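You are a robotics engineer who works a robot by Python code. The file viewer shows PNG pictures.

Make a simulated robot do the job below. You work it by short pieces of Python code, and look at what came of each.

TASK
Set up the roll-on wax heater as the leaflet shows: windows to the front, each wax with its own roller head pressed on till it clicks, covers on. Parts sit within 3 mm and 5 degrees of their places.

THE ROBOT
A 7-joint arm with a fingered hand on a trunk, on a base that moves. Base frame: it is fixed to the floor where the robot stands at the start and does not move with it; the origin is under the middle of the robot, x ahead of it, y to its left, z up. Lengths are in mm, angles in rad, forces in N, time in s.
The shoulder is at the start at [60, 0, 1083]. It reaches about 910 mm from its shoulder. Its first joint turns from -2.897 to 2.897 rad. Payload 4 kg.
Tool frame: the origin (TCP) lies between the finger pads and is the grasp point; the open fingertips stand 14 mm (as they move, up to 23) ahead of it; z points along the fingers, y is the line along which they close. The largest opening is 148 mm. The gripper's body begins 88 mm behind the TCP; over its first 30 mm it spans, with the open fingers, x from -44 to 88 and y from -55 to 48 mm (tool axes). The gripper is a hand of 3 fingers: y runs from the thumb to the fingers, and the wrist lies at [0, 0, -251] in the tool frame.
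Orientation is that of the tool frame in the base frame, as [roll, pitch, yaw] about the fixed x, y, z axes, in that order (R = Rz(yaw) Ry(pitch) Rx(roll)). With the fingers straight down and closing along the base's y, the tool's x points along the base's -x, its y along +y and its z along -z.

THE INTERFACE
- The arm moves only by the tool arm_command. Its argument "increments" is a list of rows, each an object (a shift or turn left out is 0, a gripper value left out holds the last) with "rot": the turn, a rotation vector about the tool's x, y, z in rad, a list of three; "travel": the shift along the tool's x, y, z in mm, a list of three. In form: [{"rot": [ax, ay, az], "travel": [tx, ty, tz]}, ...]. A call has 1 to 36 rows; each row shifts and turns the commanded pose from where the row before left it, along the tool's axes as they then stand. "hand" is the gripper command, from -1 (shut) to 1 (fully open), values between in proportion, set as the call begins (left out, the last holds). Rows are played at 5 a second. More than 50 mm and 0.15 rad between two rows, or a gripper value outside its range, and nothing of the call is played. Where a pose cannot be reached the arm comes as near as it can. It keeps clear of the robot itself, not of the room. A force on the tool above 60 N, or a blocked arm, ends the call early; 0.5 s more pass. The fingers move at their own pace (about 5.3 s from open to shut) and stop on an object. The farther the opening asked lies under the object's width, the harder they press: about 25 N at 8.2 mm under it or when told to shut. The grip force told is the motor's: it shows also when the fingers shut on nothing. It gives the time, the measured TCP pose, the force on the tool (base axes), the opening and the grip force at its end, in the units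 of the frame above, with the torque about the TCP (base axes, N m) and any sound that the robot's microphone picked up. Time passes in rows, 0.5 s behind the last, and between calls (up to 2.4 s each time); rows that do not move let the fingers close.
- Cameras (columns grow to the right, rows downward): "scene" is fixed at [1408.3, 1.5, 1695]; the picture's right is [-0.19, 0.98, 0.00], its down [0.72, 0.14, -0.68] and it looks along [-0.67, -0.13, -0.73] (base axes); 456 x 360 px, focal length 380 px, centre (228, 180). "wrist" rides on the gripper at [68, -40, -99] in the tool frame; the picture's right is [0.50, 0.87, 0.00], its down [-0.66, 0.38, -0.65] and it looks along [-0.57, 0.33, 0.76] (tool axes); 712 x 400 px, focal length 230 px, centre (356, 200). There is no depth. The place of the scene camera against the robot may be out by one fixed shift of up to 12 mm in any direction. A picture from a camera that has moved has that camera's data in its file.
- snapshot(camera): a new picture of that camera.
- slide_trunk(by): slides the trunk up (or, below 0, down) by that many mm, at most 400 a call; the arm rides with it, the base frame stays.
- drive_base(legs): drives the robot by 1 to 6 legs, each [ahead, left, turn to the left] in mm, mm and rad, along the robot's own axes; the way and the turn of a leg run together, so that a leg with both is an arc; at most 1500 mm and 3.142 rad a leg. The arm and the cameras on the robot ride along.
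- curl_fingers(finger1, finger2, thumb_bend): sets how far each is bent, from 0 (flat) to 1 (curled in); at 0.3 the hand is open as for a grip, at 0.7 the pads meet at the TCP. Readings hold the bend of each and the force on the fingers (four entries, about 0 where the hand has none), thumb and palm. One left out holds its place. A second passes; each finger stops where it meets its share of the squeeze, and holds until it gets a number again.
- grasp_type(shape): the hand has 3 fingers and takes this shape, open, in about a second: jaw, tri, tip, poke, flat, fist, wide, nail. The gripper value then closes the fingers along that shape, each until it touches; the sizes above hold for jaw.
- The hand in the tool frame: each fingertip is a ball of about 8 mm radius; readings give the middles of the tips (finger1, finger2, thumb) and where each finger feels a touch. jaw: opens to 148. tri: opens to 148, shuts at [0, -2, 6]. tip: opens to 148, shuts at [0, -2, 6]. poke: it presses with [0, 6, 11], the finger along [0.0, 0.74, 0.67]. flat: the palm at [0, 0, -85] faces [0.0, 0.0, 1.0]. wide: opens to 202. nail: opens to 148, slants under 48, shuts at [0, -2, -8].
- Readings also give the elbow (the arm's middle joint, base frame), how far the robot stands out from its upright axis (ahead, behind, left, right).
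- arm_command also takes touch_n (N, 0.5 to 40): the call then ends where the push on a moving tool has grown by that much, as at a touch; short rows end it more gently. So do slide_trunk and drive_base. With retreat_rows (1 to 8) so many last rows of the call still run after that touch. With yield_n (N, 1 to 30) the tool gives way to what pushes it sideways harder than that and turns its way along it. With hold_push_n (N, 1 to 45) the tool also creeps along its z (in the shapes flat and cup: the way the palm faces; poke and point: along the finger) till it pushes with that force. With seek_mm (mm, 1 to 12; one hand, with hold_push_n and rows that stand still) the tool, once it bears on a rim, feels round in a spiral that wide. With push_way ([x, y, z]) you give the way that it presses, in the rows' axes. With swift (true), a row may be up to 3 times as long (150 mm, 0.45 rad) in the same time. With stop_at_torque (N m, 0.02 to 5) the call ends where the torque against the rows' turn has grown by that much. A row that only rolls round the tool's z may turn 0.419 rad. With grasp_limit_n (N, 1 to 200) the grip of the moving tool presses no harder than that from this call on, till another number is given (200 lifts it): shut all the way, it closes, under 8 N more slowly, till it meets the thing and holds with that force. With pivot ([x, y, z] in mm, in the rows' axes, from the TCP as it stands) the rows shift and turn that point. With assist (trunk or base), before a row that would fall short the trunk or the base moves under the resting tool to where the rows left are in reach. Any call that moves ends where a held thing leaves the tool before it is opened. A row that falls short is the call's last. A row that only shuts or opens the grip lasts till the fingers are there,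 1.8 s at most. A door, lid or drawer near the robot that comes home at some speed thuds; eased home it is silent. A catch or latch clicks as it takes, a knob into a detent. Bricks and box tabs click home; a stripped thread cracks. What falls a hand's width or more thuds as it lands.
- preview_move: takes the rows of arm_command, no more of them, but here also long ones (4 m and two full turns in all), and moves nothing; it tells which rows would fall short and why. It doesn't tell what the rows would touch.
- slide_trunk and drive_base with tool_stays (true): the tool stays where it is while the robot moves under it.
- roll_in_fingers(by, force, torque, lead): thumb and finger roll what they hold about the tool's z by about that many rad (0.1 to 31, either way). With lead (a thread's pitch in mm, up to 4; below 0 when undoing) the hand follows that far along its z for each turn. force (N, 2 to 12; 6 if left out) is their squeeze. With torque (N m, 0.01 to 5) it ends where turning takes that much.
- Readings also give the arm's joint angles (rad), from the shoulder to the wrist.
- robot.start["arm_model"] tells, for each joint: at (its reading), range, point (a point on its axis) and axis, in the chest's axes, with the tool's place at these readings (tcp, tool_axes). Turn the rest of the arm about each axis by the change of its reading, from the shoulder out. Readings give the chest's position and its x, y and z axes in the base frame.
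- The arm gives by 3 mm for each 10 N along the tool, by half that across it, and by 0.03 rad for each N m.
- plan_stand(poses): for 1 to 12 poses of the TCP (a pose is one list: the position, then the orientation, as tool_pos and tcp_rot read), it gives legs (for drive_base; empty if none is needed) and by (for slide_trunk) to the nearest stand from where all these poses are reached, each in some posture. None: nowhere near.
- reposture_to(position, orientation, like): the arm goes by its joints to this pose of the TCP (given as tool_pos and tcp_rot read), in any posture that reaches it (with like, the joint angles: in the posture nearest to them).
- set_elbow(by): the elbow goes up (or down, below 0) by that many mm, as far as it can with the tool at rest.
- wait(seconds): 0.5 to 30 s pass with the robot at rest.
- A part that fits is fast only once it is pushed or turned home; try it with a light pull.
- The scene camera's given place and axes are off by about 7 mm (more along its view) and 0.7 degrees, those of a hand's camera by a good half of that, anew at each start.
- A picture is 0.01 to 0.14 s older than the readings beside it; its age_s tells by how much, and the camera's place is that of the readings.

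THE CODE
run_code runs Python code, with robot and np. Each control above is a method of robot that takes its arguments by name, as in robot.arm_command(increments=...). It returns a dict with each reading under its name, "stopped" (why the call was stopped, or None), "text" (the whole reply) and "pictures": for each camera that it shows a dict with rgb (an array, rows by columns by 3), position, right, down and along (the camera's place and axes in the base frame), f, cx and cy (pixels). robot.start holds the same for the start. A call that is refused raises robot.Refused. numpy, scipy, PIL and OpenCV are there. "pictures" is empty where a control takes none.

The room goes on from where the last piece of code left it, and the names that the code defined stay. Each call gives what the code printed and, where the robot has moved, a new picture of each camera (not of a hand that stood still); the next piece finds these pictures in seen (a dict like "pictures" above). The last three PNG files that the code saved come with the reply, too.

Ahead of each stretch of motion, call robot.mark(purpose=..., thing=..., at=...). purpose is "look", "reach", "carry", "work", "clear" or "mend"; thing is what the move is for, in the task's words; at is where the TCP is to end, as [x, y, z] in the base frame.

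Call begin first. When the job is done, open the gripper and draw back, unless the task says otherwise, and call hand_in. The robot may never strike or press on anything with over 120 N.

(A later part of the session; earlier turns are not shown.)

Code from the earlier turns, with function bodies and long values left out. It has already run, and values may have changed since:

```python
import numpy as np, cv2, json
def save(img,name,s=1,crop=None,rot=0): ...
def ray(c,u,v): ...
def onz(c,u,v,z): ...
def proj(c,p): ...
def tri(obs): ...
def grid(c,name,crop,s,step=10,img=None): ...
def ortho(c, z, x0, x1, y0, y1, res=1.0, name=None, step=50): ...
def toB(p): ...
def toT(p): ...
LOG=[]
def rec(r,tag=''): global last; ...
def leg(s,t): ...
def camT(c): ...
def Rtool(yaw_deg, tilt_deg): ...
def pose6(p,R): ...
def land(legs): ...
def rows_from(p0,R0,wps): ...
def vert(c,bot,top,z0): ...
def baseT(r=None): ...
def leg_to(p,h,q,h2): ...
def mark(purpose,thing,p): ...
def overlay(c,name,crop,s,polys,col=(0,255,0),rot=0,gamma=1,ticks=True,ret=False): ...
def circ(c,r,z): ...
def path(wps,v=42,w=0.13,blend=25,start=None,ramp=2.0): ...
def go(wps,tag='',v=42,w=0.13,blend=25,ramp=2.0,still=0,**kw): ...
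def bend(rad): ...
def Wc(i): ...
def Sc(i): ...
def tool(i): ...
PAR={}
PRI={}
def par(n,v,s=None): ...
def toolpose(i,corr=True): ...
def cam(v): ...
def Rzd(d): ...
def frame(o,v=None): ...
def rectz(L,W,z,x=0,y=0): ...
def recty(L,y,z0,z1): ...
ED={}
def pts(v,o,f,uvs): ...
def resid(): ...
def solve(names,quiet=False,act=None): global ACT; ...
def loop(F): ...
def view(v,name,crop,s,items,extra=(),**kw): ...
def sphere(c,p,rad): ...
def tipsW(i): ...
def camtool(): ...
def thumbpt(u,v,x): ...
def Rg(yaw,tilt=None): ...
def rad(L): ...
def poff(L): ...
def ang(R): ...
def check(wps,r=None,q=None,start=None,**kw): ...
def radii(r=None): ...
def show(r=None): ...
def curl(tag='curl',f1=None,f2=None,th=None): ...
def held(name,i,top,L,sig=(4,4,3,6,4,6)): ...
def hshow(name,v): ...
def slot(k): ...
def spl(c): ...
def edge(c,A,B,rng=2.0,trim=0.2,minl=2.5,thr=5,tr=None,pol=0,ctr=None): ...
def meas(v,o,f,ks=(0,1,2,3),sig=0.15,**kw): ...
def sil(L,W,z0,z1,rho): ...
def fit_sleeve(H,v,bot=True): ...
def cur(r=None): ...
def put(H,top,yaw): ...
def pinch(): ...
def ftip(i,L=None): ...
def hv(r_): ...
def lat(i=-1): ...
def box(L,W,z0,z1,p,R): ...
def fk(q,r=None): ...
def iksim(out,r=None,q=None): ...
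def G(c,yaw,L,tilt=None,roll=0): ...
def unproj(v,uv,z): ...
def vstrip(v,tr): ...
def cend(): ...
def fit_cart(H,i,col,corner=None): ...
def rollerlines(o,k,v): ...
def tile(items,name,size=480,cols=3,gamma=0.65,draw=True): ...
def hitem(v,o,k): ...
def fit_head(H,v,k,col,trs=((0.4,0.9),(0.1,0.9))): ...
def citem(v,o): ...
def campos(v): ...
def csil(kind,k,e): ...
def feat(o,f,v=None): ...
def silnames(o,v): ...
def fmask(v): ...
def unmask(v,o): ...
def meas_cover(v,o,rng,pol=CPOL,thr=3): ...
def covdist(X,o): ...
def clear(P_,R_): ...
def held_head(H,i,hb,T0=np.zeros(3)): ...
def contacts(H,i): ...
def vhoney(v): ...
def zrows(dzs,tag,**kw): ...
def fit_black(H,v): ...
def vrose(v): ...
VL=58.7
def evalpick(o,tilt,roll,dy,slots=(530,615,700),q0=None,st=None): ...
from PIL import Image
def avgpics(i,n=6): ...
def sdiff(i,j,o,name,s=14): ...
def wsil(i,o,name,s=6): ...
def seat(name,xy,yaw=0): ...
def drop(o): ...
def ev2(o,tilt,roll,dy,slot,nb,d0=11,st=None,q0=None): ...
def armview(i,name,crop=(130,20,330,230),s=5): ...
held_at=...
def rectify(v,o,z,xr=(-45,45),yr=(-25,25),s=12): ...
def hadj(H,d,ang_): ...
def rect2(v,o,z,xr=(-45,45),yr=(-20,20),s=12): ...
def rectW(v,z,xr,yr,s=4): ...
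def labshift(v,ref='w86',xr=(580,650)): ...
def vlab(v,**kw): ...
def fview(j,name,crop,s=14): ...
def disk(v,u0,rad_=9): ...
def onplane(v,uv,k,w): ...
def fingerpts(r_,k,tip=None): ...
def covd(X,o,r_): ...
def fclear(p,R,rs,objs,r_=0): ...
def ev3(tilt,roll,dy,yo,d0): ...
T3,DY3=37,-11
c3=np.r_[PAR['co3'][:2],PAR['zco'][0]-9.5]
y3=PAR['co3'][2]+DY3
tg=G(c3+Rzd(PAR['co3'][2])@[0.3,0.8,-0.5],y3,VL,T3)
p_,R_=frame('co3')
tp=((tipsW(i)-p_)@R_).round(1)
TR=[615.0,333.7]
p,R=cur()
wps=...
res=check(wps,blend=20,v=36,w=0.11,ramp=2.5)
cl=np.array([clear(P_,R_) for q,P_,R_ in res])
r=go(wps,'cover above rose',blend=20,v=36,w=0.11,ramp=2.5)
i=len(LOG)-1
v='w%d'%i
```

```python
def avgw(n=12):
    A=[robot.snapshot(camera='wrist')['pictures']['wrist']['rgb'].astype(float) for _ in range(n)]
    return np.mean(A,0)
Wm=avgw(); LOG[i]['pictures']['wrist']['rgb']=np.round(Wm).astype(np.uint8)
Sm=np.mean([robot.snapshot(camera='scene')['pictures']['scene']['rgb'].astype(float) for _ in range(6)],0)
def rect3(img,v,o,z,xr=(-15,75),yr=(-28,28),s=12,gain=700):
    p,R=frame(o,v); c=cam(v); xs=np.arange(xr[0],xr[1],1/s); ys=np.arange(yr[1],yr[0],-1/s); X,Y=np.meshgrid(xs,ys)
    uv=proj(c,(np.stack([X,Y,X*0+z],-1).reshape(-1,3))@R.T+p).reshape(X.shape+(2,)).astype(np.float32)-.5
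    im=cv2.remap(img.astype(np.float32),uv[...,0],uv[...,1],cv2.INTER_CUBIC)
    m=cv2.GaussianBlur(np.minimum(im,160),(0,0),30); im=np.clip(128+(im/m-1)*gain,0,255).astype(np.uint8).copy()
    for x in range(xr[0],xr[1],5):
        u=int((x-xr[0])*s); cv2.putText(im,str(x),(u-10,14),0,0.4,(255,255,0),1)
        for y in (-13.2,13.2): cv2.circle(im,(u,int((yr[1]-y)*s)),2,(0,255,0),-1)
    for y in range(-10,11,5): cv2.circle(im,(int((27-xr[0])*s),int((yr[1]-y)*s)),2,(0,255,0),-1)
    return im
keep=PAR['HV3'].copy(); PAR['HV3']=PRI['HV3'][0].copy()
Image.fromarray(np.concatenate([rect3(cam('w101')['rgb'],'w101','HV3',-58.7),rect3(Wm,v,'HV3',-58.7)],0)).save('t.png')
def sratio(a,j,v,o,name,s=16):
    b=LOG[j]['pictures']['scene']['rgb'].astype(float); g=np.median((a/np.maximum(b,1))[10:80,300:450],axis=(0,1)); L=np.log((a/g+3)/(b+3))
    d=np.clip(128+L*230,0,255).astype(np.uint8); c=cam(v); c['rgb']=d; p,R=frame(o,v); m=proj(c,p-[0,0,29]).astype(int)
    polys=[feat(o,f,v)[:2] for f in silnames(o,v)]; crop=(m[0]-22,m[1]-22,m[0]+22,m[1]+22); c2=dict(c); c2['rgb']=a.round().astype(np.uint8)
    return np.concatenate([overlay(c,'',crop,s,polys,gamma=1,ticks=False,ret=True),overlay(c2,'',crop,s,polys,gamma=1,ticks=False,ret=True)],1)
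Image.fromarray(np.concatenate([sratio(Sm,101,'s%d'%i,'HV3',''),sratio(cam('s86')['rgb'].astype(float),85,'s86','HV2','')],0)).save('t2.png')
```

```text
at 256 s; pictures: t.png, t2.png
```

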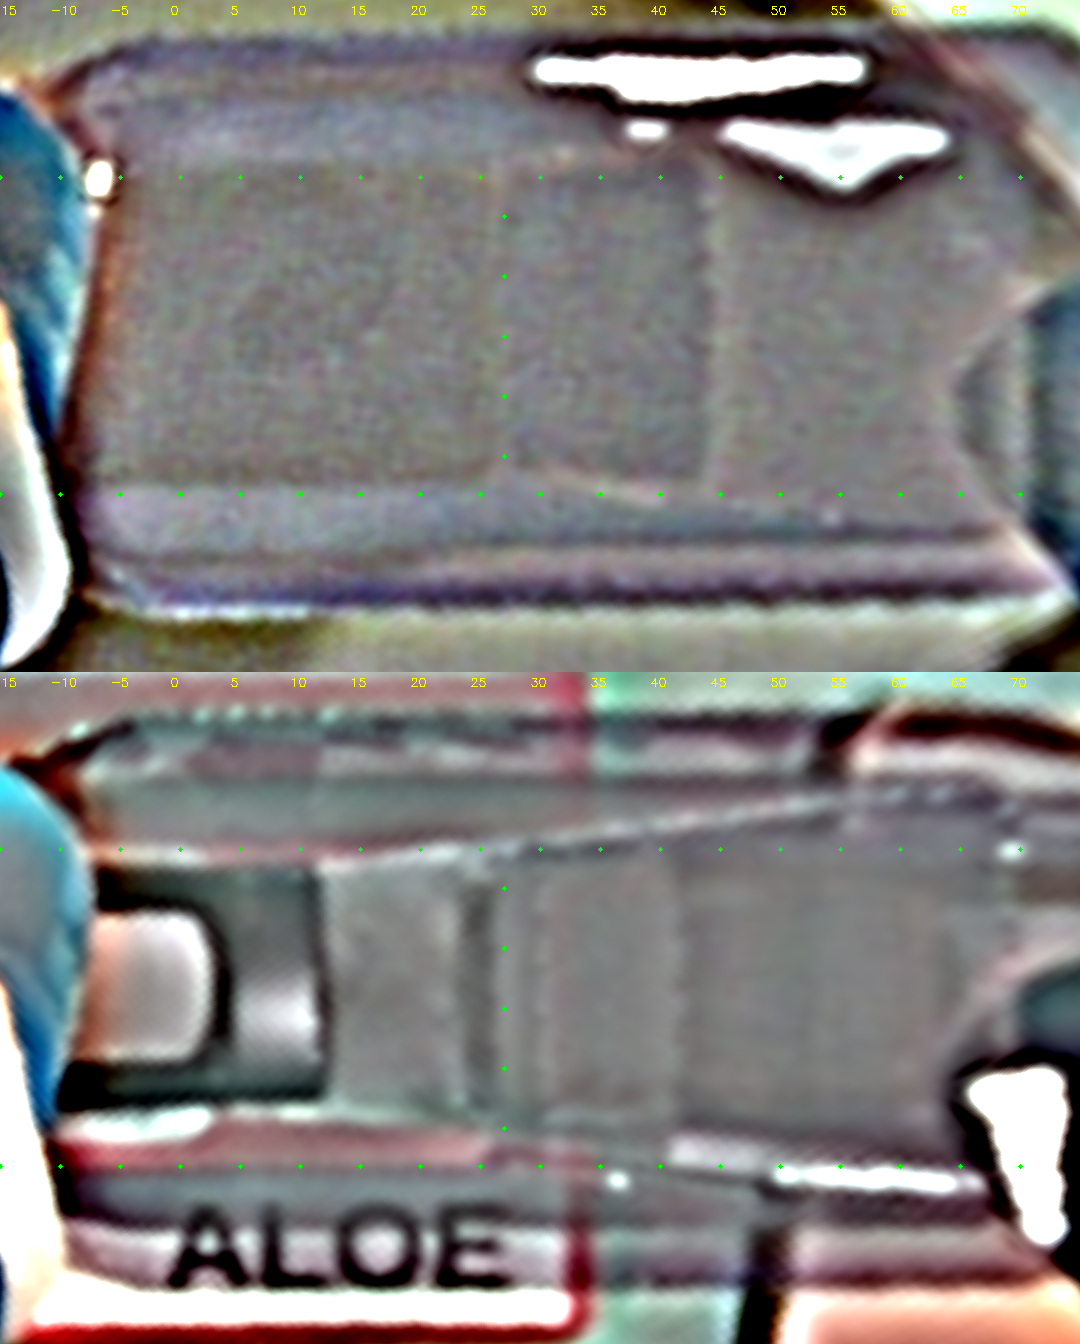

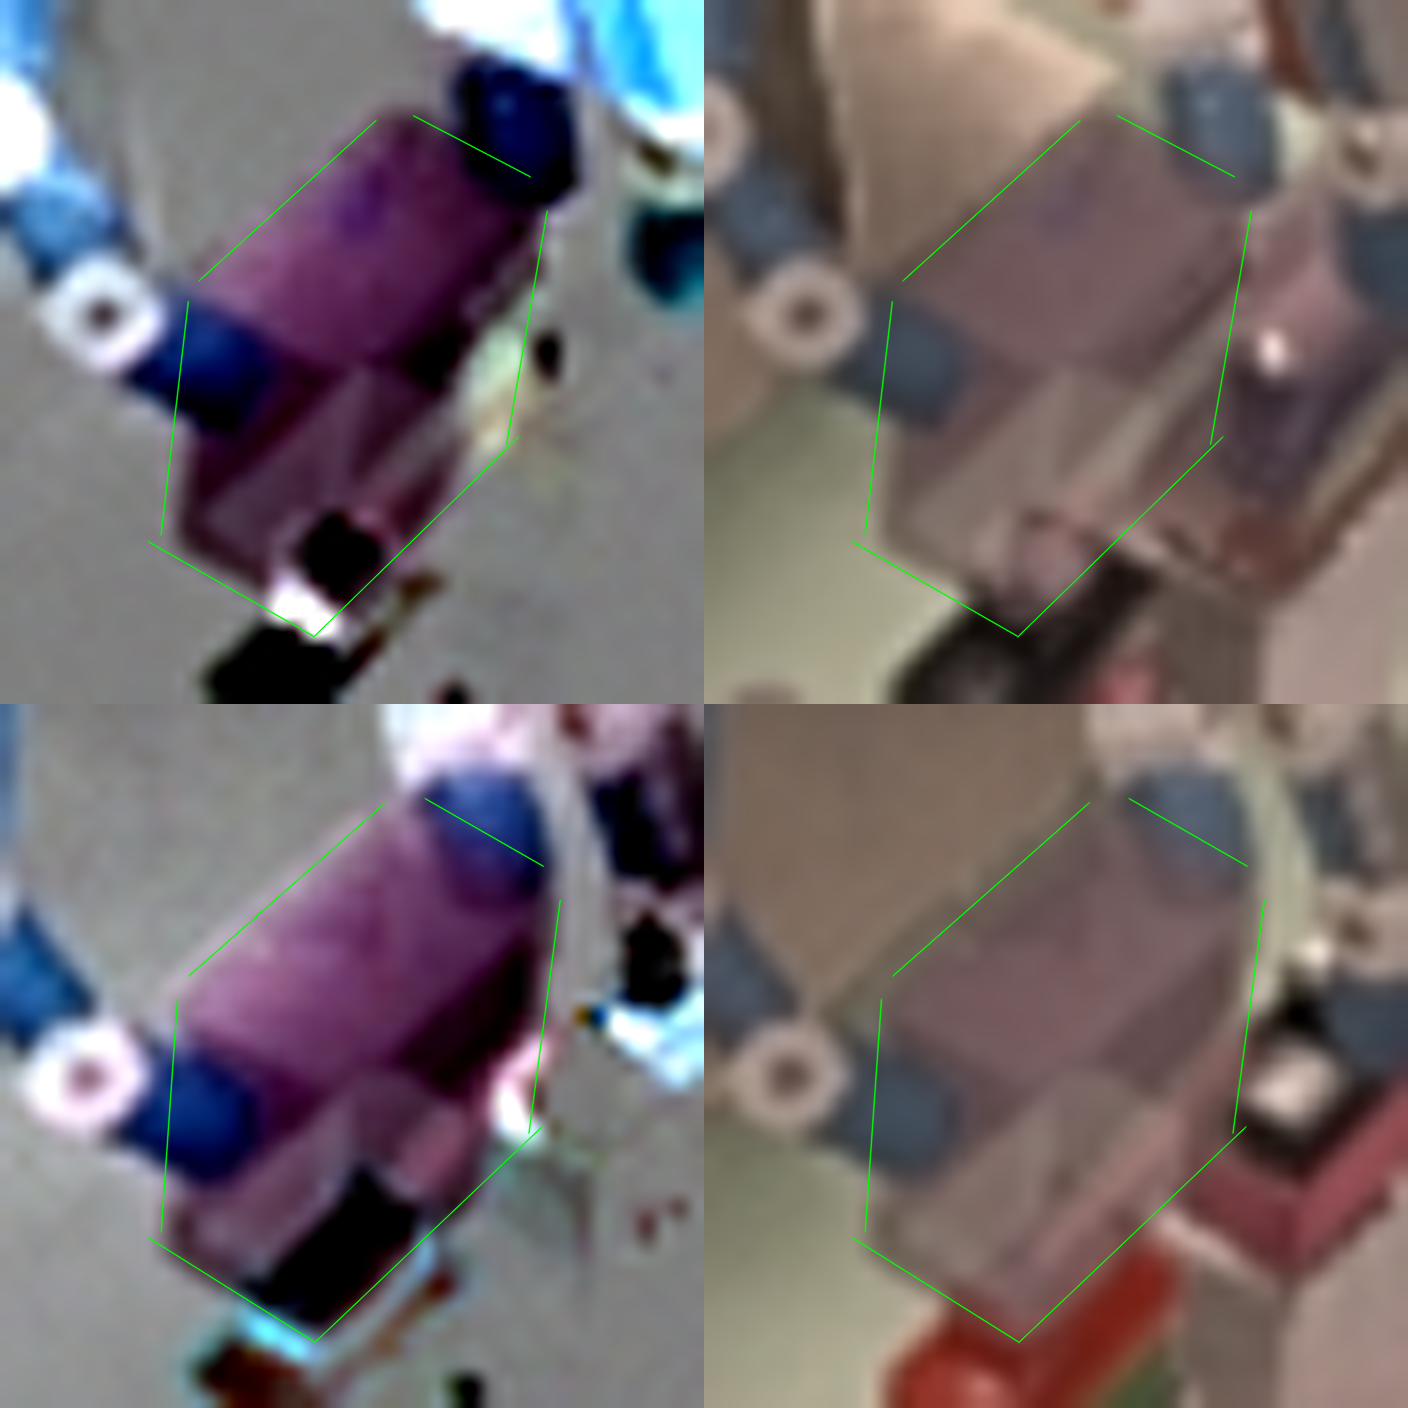

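```python
PAR['HV3']=keep.copy(); PAR['HV3'][3]=0.4; PAR['HV3'][4]=1.2; PAR['HV3'][1]-=0.15; hshow('HV3',v)
u=put('HV3',[615.3,334.2,989.5],0)
for rs in ([52,40.8,40.5],[52,49,44.5],[52,49,46]): print(rs,fclear(*u,rs,['VA','VY']),fclear(*u,rs,['VA','VY'],4))
wps=[put('HV3',[615.6,333.9,1045],0),put('HV3',[615.6,333.9,1027],0)]
r=go(wps,'cover over roller',v=4,w=0.01,blend=1,touch_n=3); lat()
i=len(LOG)-1; v='w%d'%i
def vhon2(v): vstrip(v,(0.03,0.3)); meas(v,'heat','strip',(3,),rng=3); unmask(v,'heat'); solve(['v'+v[1:]],act=['heat'])
vhon2(v); hshow('HV3',v)
Image.fromarray(np.concatenate([rect3(avgw(8),v,'HV3',-58.7,gain=400),rect2(v,'VR',963.6-989.7)],0)).save('t.png')
Image.fromarray(sratio(cam('s%d'%i)['rgb'].astype(float),101,'s%d'%i,'HV3','')).save('t2.png')
```

```text
HV3 rel [-0.72 -0.64  0.07  0.72  1.25  0.55] world top [ 614.07  330.96 1051.62] ypr [0.48 0.48 1.54]
[52, 40.8, 40.5] [63.8  4.7  1.5] [66.7  6.5  3.1]
[52, 49, 44.5] [63.8  1.7 -0.6] [66.7  3.   1. ]
[52, 49, 46] [63.8  1.7 -1.5] [66.7  3.   0.1]
#103 stop: None pinch [ 615.09  335.07 1017.46] ang [-10.19  37.14  -1.17] F [-0.39  0.93 -0.8 ] M [ 0.    0.   -0.02] elbow [ 540. -114. 1304.] chest z 1148.8 clear [327. 102.]
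   r,z [[52.0, 6.1], [40.8, 5.8], [40.5, 6.4]] ff [0.0, 11.9, 0.0, 0.1, 11.9, 0.0] grip 12.3 q [-0.286, 1.002, -0.552, 0.995, 0.48, 0.609, 1.018]
    {'touch': [None, [-33.1, 15.7, 5.7], [-2.1, -36.4, 6.3]]}
   lateral [0.7 0.3 0. ] f2 [35.24  0.61  0.71] th [-35.07   1.29   0.47]
rms 0.36
  v103 [ 0.71  0.04 -0.25  0.08 -0.5   0.09] +- [0.17 0.17 0.39 0.67 0.66 0.69]
HV3 rel [-0.72 -0.64  0.07  0.72  1.25  0.55] world top [ 615.48  335.08 1027.43] ypr [-0.06  0.44 -0.05]
at 258 s; pictures: scene, wrist, t.png, t2.png
```

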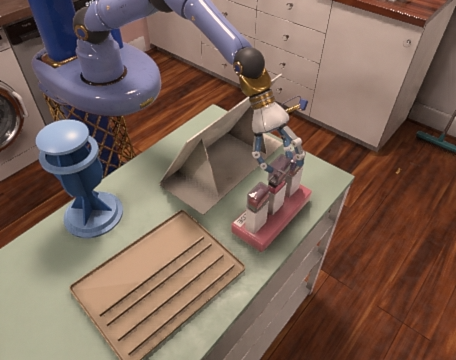

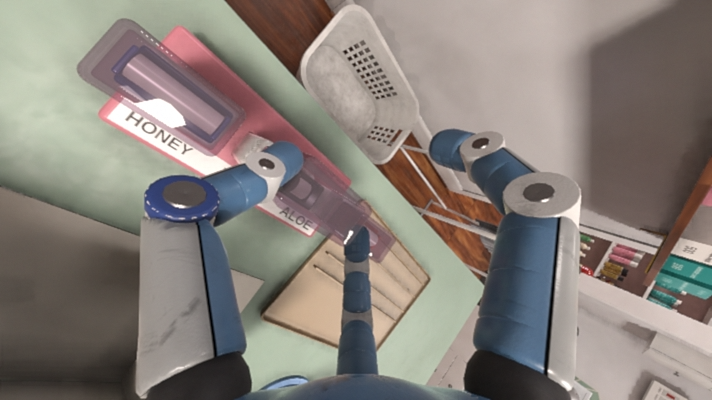

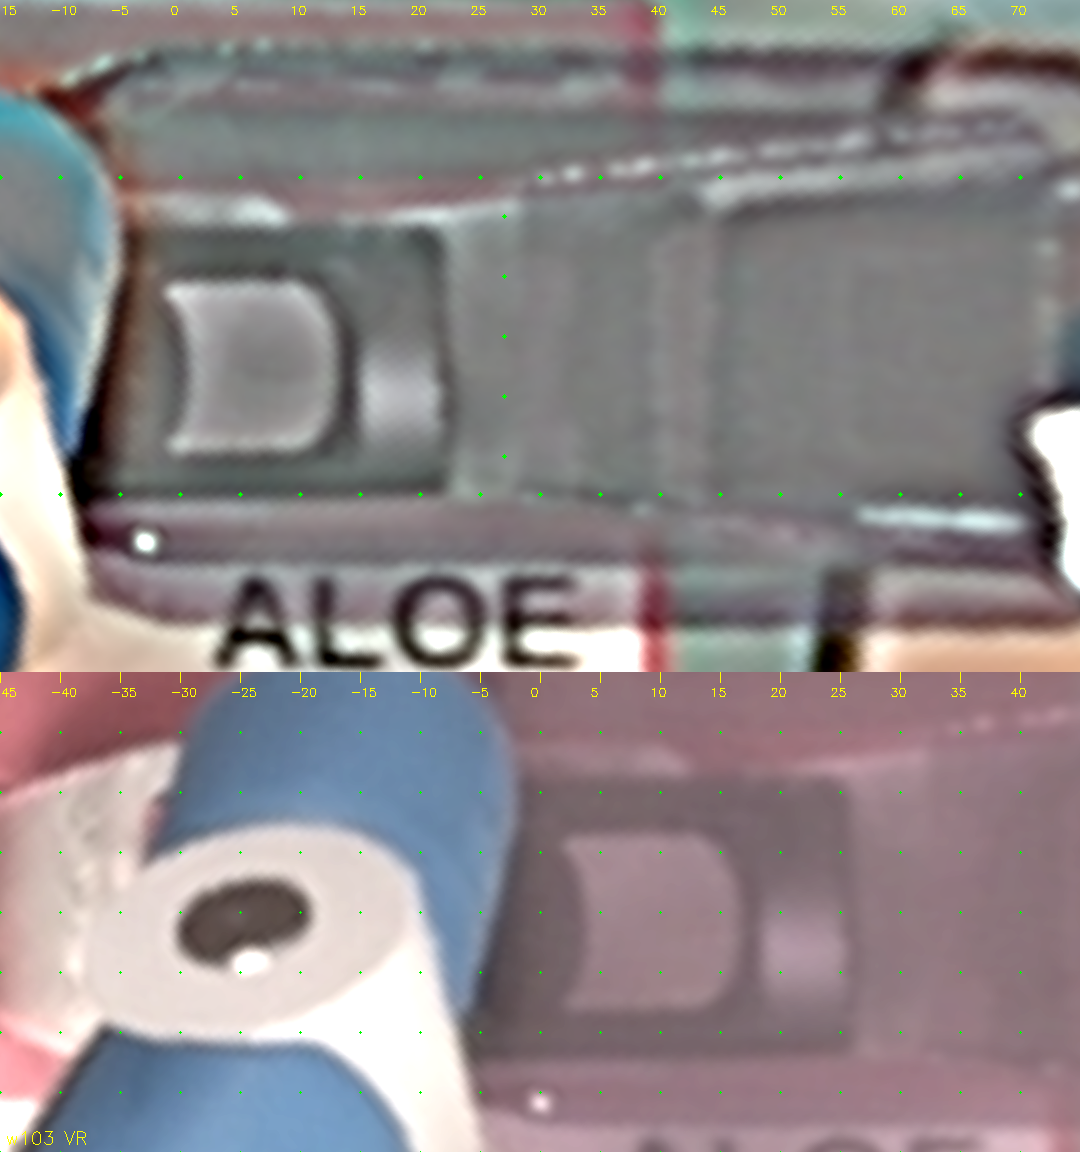

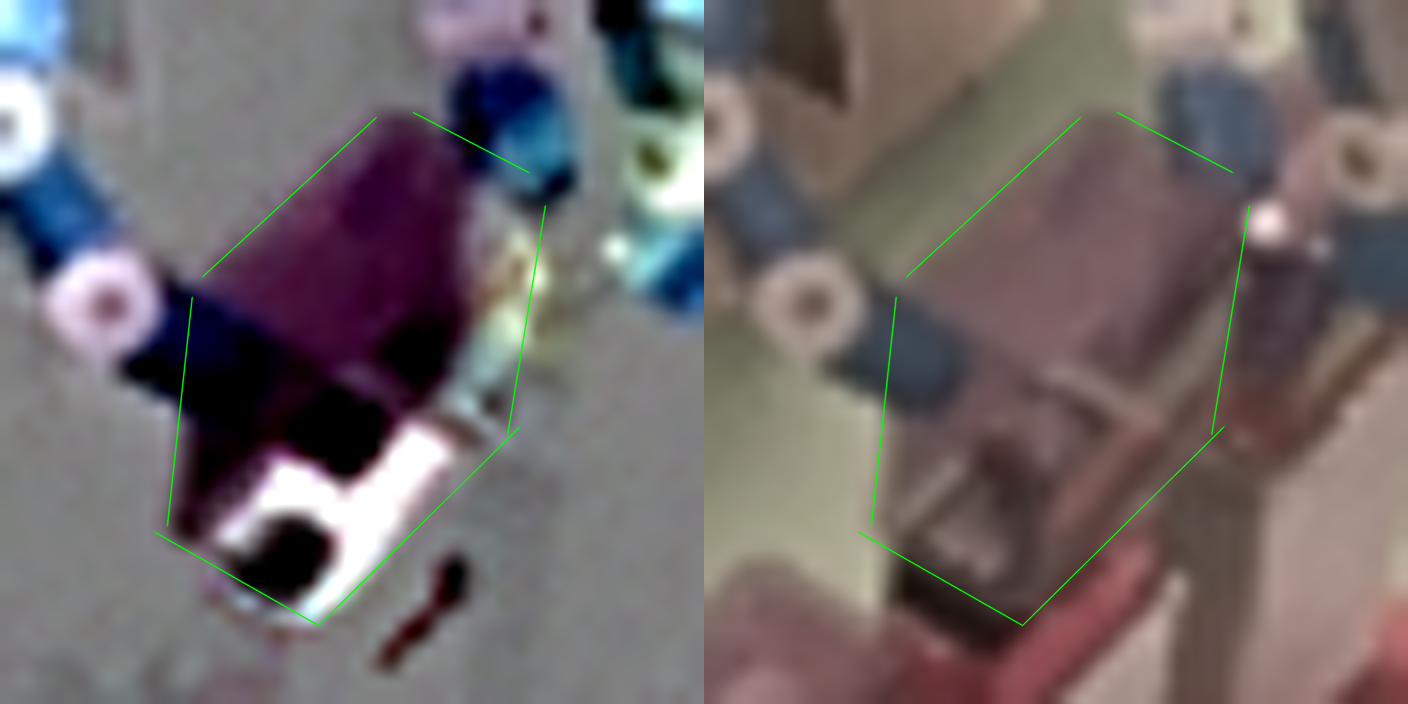

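```python
wps=[put('HV3',[615.4,333.4,1025],0),put('HV3',[615.3,333.5,1018],0),put('HV3',[615.1,334.0,985],0)]
r=go(wps,'cover down',v=2.5,w=0.01,blend=0.7,touch_n=4); lat()
i=len(LOG)-1; v='w%d'%i
vhon2(v); hshow('HV3',v)
view(v,'t3.png',(0,0,400,270),3,[('heat','strip'),('SR','out')])
Image.fromarray(np.concatenate([rect2(v,'VR',963.6-989.7),rect2(v,'VR',-3)],0)).save('t.png')
Image.fromarray(sratio(cam('s%d'%i)['rgb'].astype(float),101,'s%d'%i,'VR','')).save('t2.png'); print(tipsW(i))
```

```text
#104 stop: stopped in row 20: the force on the tool changed by as much as was asked; the commanded pose now lies on the row's line, as far along as the tool got pinch [614.71 332.26 979.29] ang [-10.07  36.49  -1.2 ] F [ 0.05 -1.34  1.5 ] M [-0.02  0.04  0.02] elbow [ 538. -108. 1292.] chest z 1148.8 clear [324.  79.]
   r,z [[52.0, 6.1], [40.8, 5.8], [39.9, 4.9]] ff [0.0, 12.7, 0.0, 0.1, 12.4, 0.0] grip 12.5 q [-0.279, 1.045, -0.524, 1.025, 0.492, 0.546, 1.004]
    {'touch': [None, [-32.9, 16.0, 5.6], [-1.9, -34.4, 6.8]], 'stopped in row 20': "the force on the tool changed by as much as was asked; the commanded pose now lies on the row's line, as far along as the tool got"}
   lateral [0.7 0.3 0. ] f2 [35.24  0.61  0.71] th [-34.55   0.63   1.85]
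rms 0.41
  v104 [ 0.86  0.63 -0.17  0.31 -0.44  0.18] +- [0.15 0.16 0.38 0.68 0.67 0.68]
HV3 rel [-0.72 -0.64  0.07  0.72  1.25  0.55] world top [615.26 332.97 989.34] ypr [ 0.04 -0.2   0.04]
[[ 625.68  391.23 1022.81]
 [ 650.37  327.36  980.57]
 [ 581.64  339.57  980.22]]
at 263 s; pictures: scene, wrist, t3.png, t.png, t2.png
```

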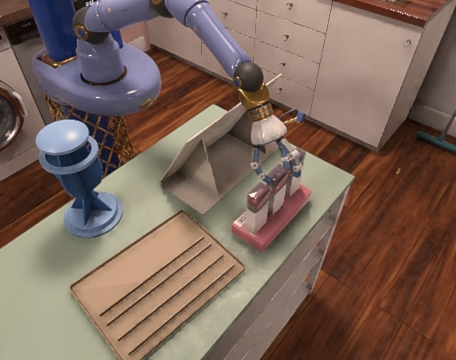

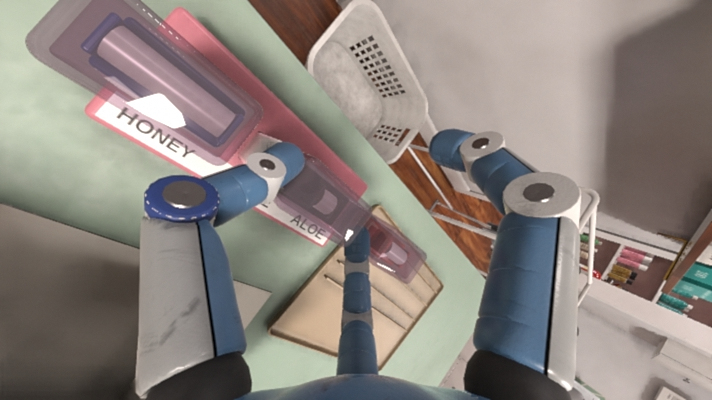

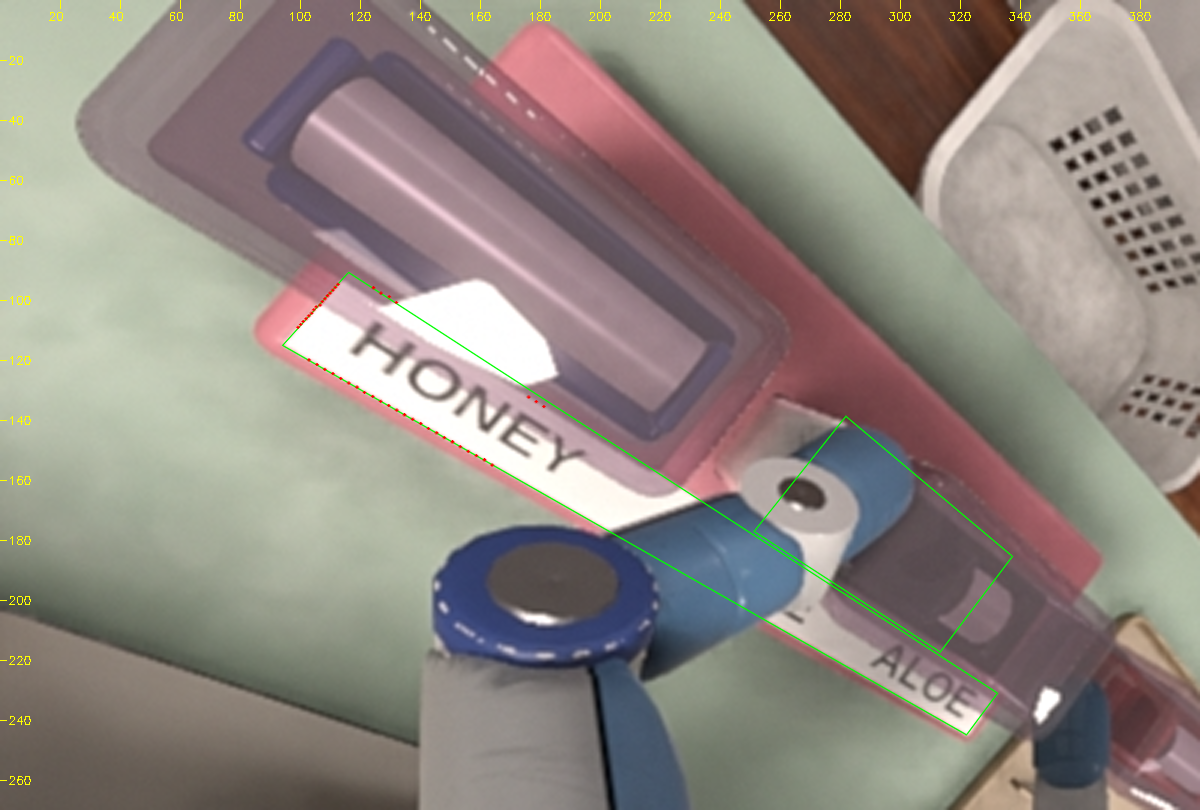

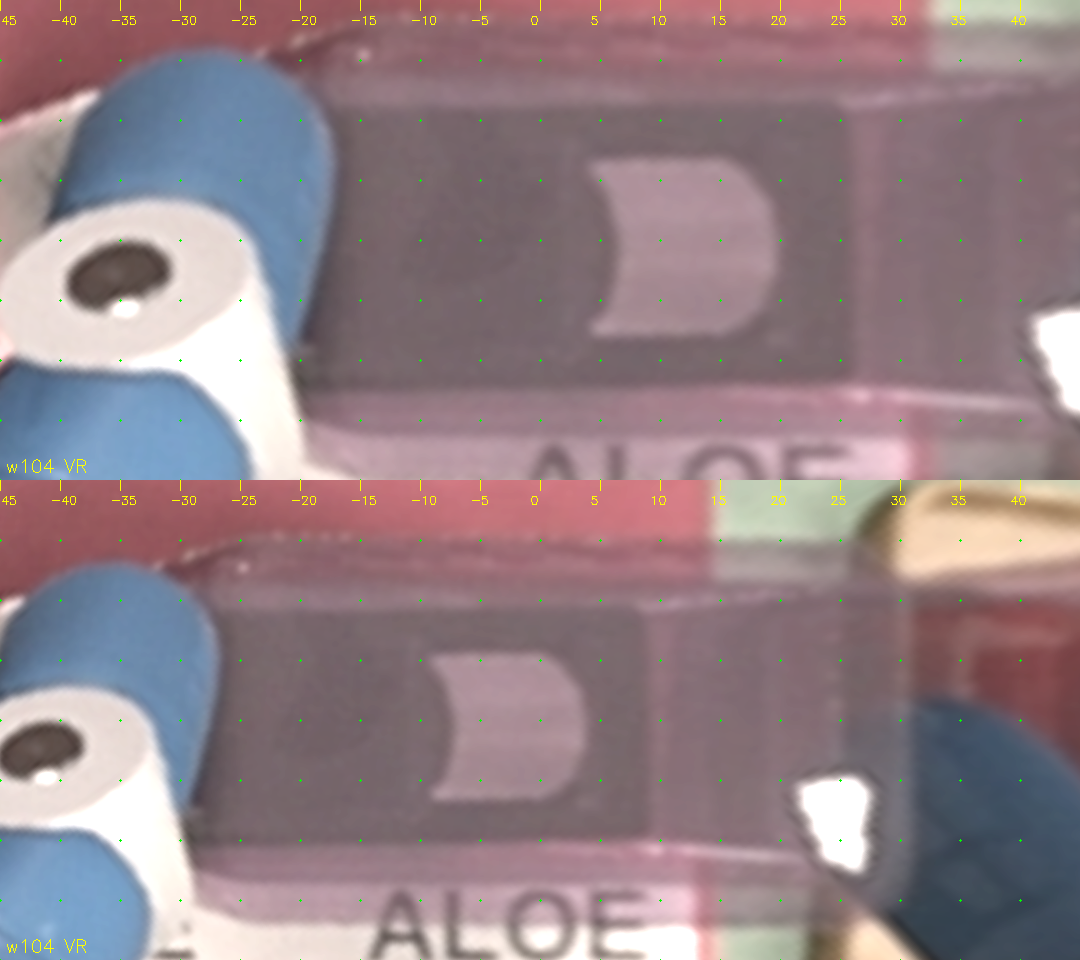

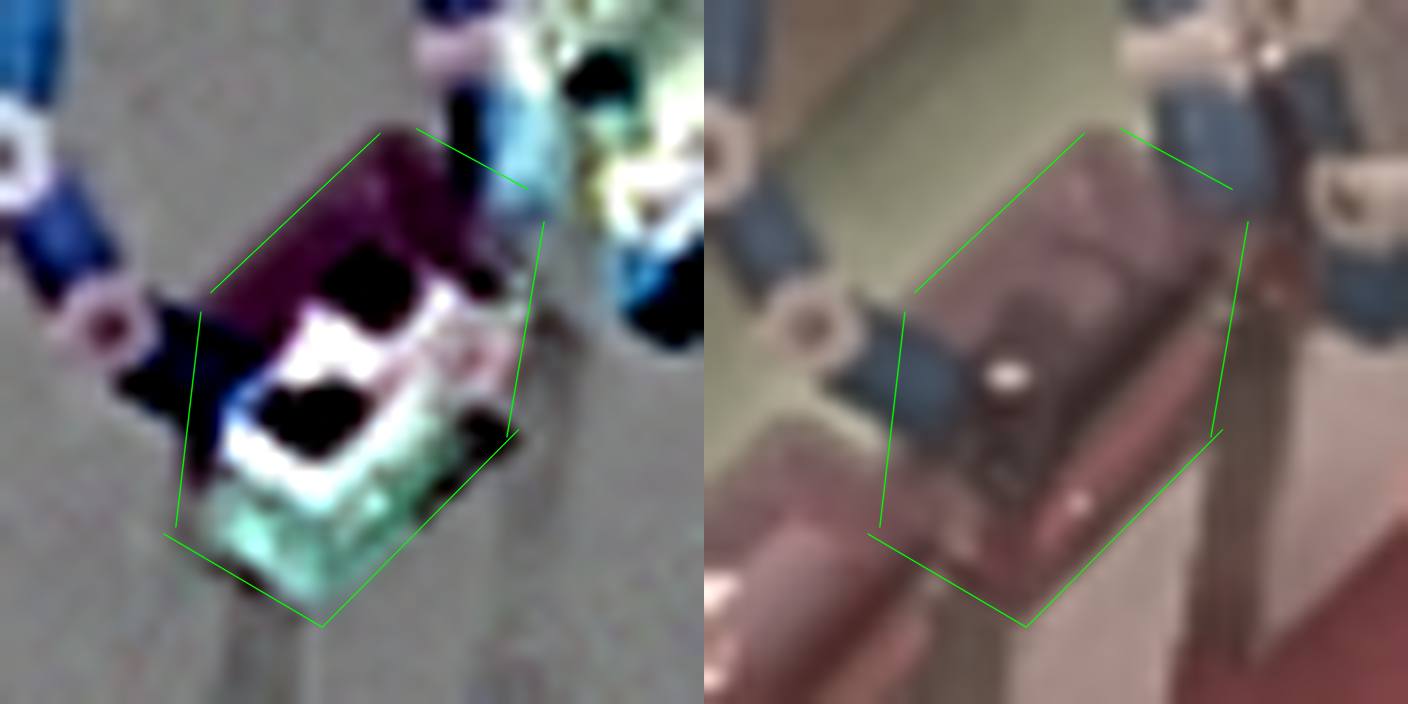

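```python
p,R=cur(); d=np.array([-0.7,1.6,-0.4]); mark('work','cover',p+d)
r=robot.arm_command(increments=[dict(travel=[float(x) for x in R.T@d/2])]*2,touch_n=5); rec(r,'centre cover'); show(); lat()
i=len(LOG)-1; v='w%d'%i
def vhon3(v):
    meas(v,'heat','strip',(0,),rng=3,tr=(0.03,0.3)); meas(v,'heat','strip',(3,),rng=3); unmask(v,'heat'); solve(['v'+v[1:]],act=['heat'])
vhon3(v); hshow('HV3',v)
drop('VR'); seat('VR',[615,333.7]); meas_cover(v,'VR',3,pol=(-0.7,-1,-0.3)); solve(['VR'],act=['VR'])
Image.fromarray(np.concatenate([rect2(v,'VY',-3),rect2(v,'VR',-3)],0)).save('t.png'); print(tipsW(i))
```

```text
#105 stop: None pinch [614.19 333.41 978.89] ang [-10.08  36.42  -1.23] F [-0.12 -0.41  0.8 ] M [-0.03 -0.01 -0.01] elbow [ 538. -107. 1291.] chest z 1148.8 clear [324.  80.]
   r,z [[52.0, 6.1], [40.8, 5.8], [39.9, 4.9]] ff [0.0, 12.5, 0.0, 0.0, 12.3, 0.0] grip 12.9 q [-0.279, 1.047, -0.525, 1.018, 0.49, 0.55, 1.007]
    {'touch': [None, [-32.8, 15.8, 6.5], [-2.0, -35.0, 6.2]]}
   lateral [0.7 0.3 0. ] f2 [35.24  0.61  0.71] th [-34.55   0.63   1.85]
rms 0.41
  v105 [ 0.73  0.09 -0.15  0.07 -0.39  0.1 ] +- [0.15 0.18 0.39 0.68 0.67 0.69]
HV3 rel [-0.72 -0.64  0.07  0.72  1.25  0.55] world top [614.6  333.59 988.97] ypr [ 0.03 -0.28  0.02]
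rms 0.54
  VR [614.39 333.19 989.31   0.25  -0.2    0.09] +- [0.55 0.14 0.46 0.49 0.69 0.68]
[[ 625.02  391.89 1022.36]
 [ 649.71  327.95  980.22]
 [ 580.98  340.19  979.83]]
at 264 s; pictures: scene, wrist, t.png
```

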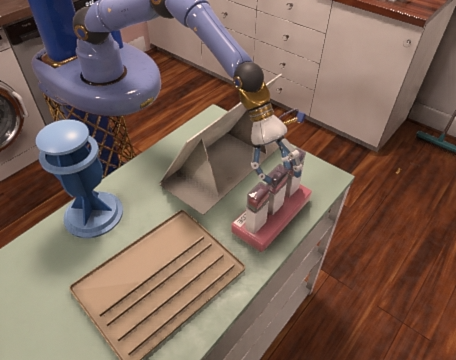

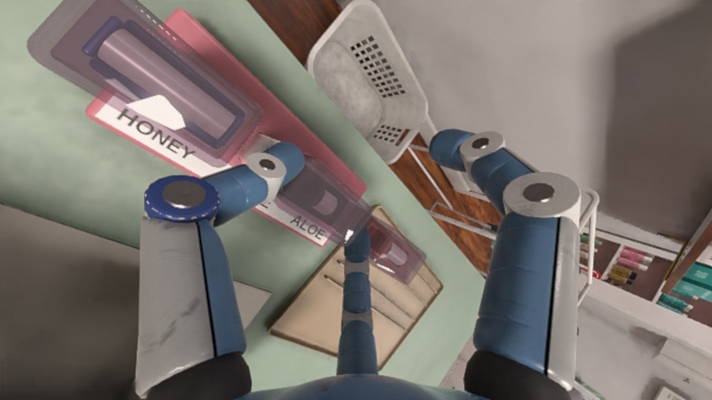

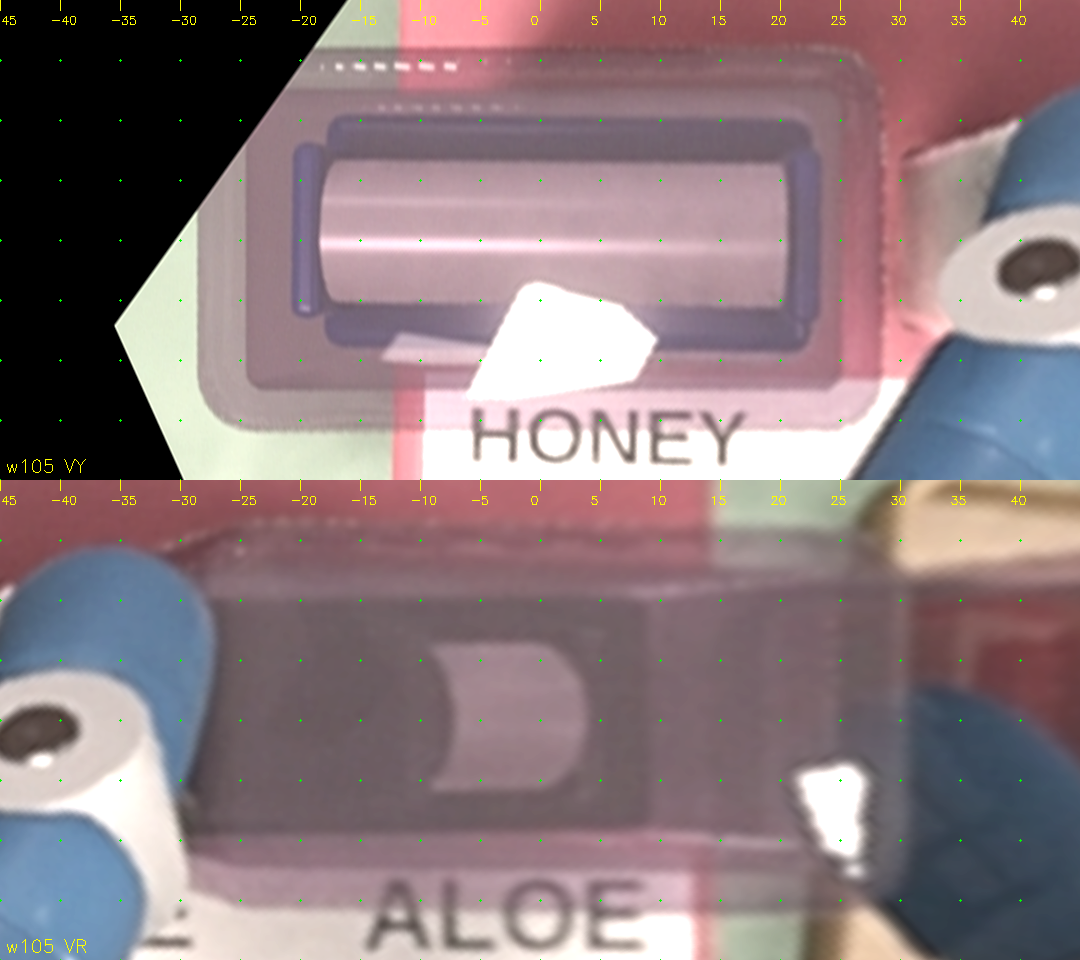

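```python
p,R=cur(); mark('clear','cover',p+[0,-60,110])
r=curl('open cover',f2=47,th=44.7); lat()
i=len(LOG)-1; v='w%d'%i
vhon3(v)
for o,xy in (('VR',[615,333.3]),('VY',[530,333.5])):
    drop(o); seat(o,xy); meas_cover(v,o,3,pol=(-0.7,-1,-0.3)); solve([o],act=[o])
Image.fromarray(np.concatenate([rect2(v,'VY',-3),rect2(v,'VR',-3)],0)).save('t.png'); print(tipsW(i))
```

```text
#106 stop: None pinch [614.09 333.04 978.17] ang [-10.05  36.46  -1.26] F [-0.42  0.57 -1.2 ] M [ 0.06 -0.02 -0.01] elbow [ 540. -108. 1287.] chest z 1148.8 clear [324.  80.]
   r,z [[52.0, 6.1], [49.0, 5.9], [44.2, 5.5]] ff [0.0, 0.0, 0.0, 0.0, 0.0, 0.0] grip 0.1 q [-0.281, 1.049, -0.527, 1.018, 0.49, 0.548, 1.009]
    {'mean force': [0.29, 0.02, 0.05]}
   lateral [ 0.7 -0.  -0.3] f2 [42.42 -2.38 -1.67] th [-38.13  -0.94  -0.08]
rms 0.4
  v106 [ 0.61  0.79 -0.27  0.41 -0.37 -0.13] +- [0.15 0.18 0.39 0.68 0.67 0.69]
rms 0.52
  VR [616.1  332.83 988.77  -0.67  -0.37   0.26] +- [0.42 0.14 0.38 0.45 0.58 0.67]
rms 0.54
  VY [529.74 333.3  989.58  -0.23   0.05  -0.24] +- [0.15 0.11 0.25 0.38 0.68 0.67]
[[ 624.76  392.19 1021.57]
 [ 656.07  324.07  977.2 ]
 [ 577.    339.57  976.98]]
at 265 s; pictures: scene, wrist, t.png
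```

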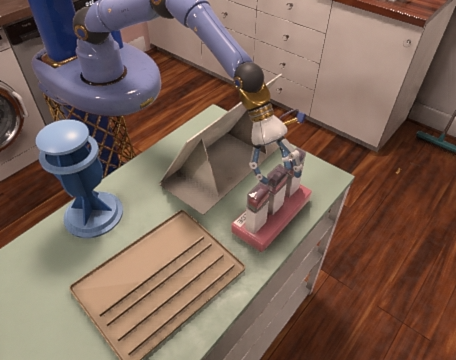

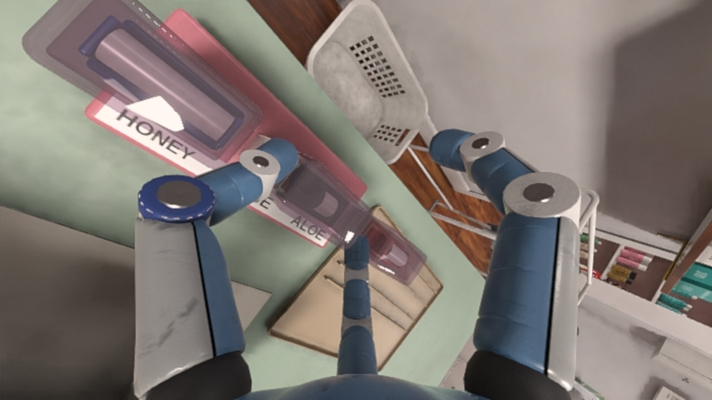

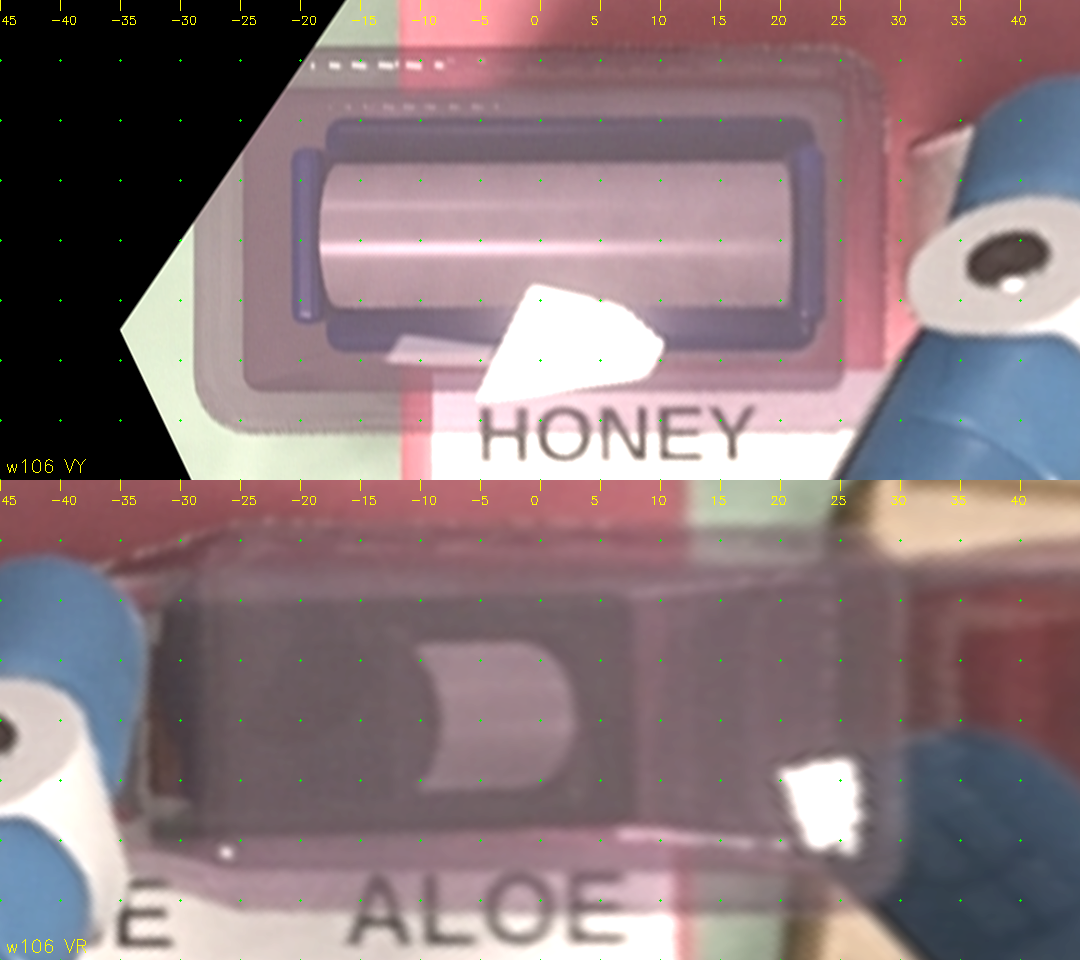

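```python
p,R=cur(); pend=p+[0,-65,125]; mark('clear','cover',pend)
r=go([(p+[0,-4,32],R)],'up',v=9,ramp=2.5); lat()
p,R=cur(); check([(pend,R)],v=12)
r=go([(pend,R)],'drawn back',v=10,hand=1)
i=len(LOG)-1; v='w%d'%i
Image.fromarray(cam(v)['rgb']).resize((1424,800),Image.LANCZOS).save('t.png')
Image.fromarray(cam('s%d'%i)['rgb'][135:260,220:330]).resize((990,1125),Image.LANCZOS).save('t2.png')
```

```text
#107 stop: None pinch [ 613.79  329.73 1010.79] ang [-10.01  36.44  -1.27] F [0.01 1.03 0.1 ] M [-0.01 -0.    0.02] elbow [ 538. -118. 1306.] chest z 1148.8 clear [329.  96.]
   r,z [[52.0, 6.1], [48.8, 6.2], [45.1, 6.0]] ff [0.0, 0.1, 0.0, 0.0, 0.1, 0.0] grip 0.2 q [-0.291, 0.997, -0.545, 1.019, 0.475, 0.599, 1.016]
   lateral [ 0.7 -1.5  0.3] f2 [43.01 -1.1  -1.08] th [-39.21  -0.58  -0.44]
rows 12 clear blue/leaf [330.  96.] max reach 611 end elbow [ 531. -178. 1385.] q [-0.4   0.71 -0.61  1.28  0.41  0.64  0.99]
#108 stop: None pinch [ 615.01  268.35 1102.44] ang [-10.07  36.52  -1.23] F [-0.26 -0.37  0.3 ] M [-0.02  0.02  0.04] elbow [ 530. -176. 1385.] chest z 1148.8 clear [340.  98.]
   r,z [[82.0, 5.3], [81.5, 5.7], [82.3, 5.7]] ff [0.1, 0.0, 0.1, 0.1, 0.0, 0.0] grip 0.0 q [-0.398, 0.705, -0.602, 1.288, 0.407, 0.628, 0.991]
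at 270 s; pictures: scene, wrist, t.png, t2.png
```

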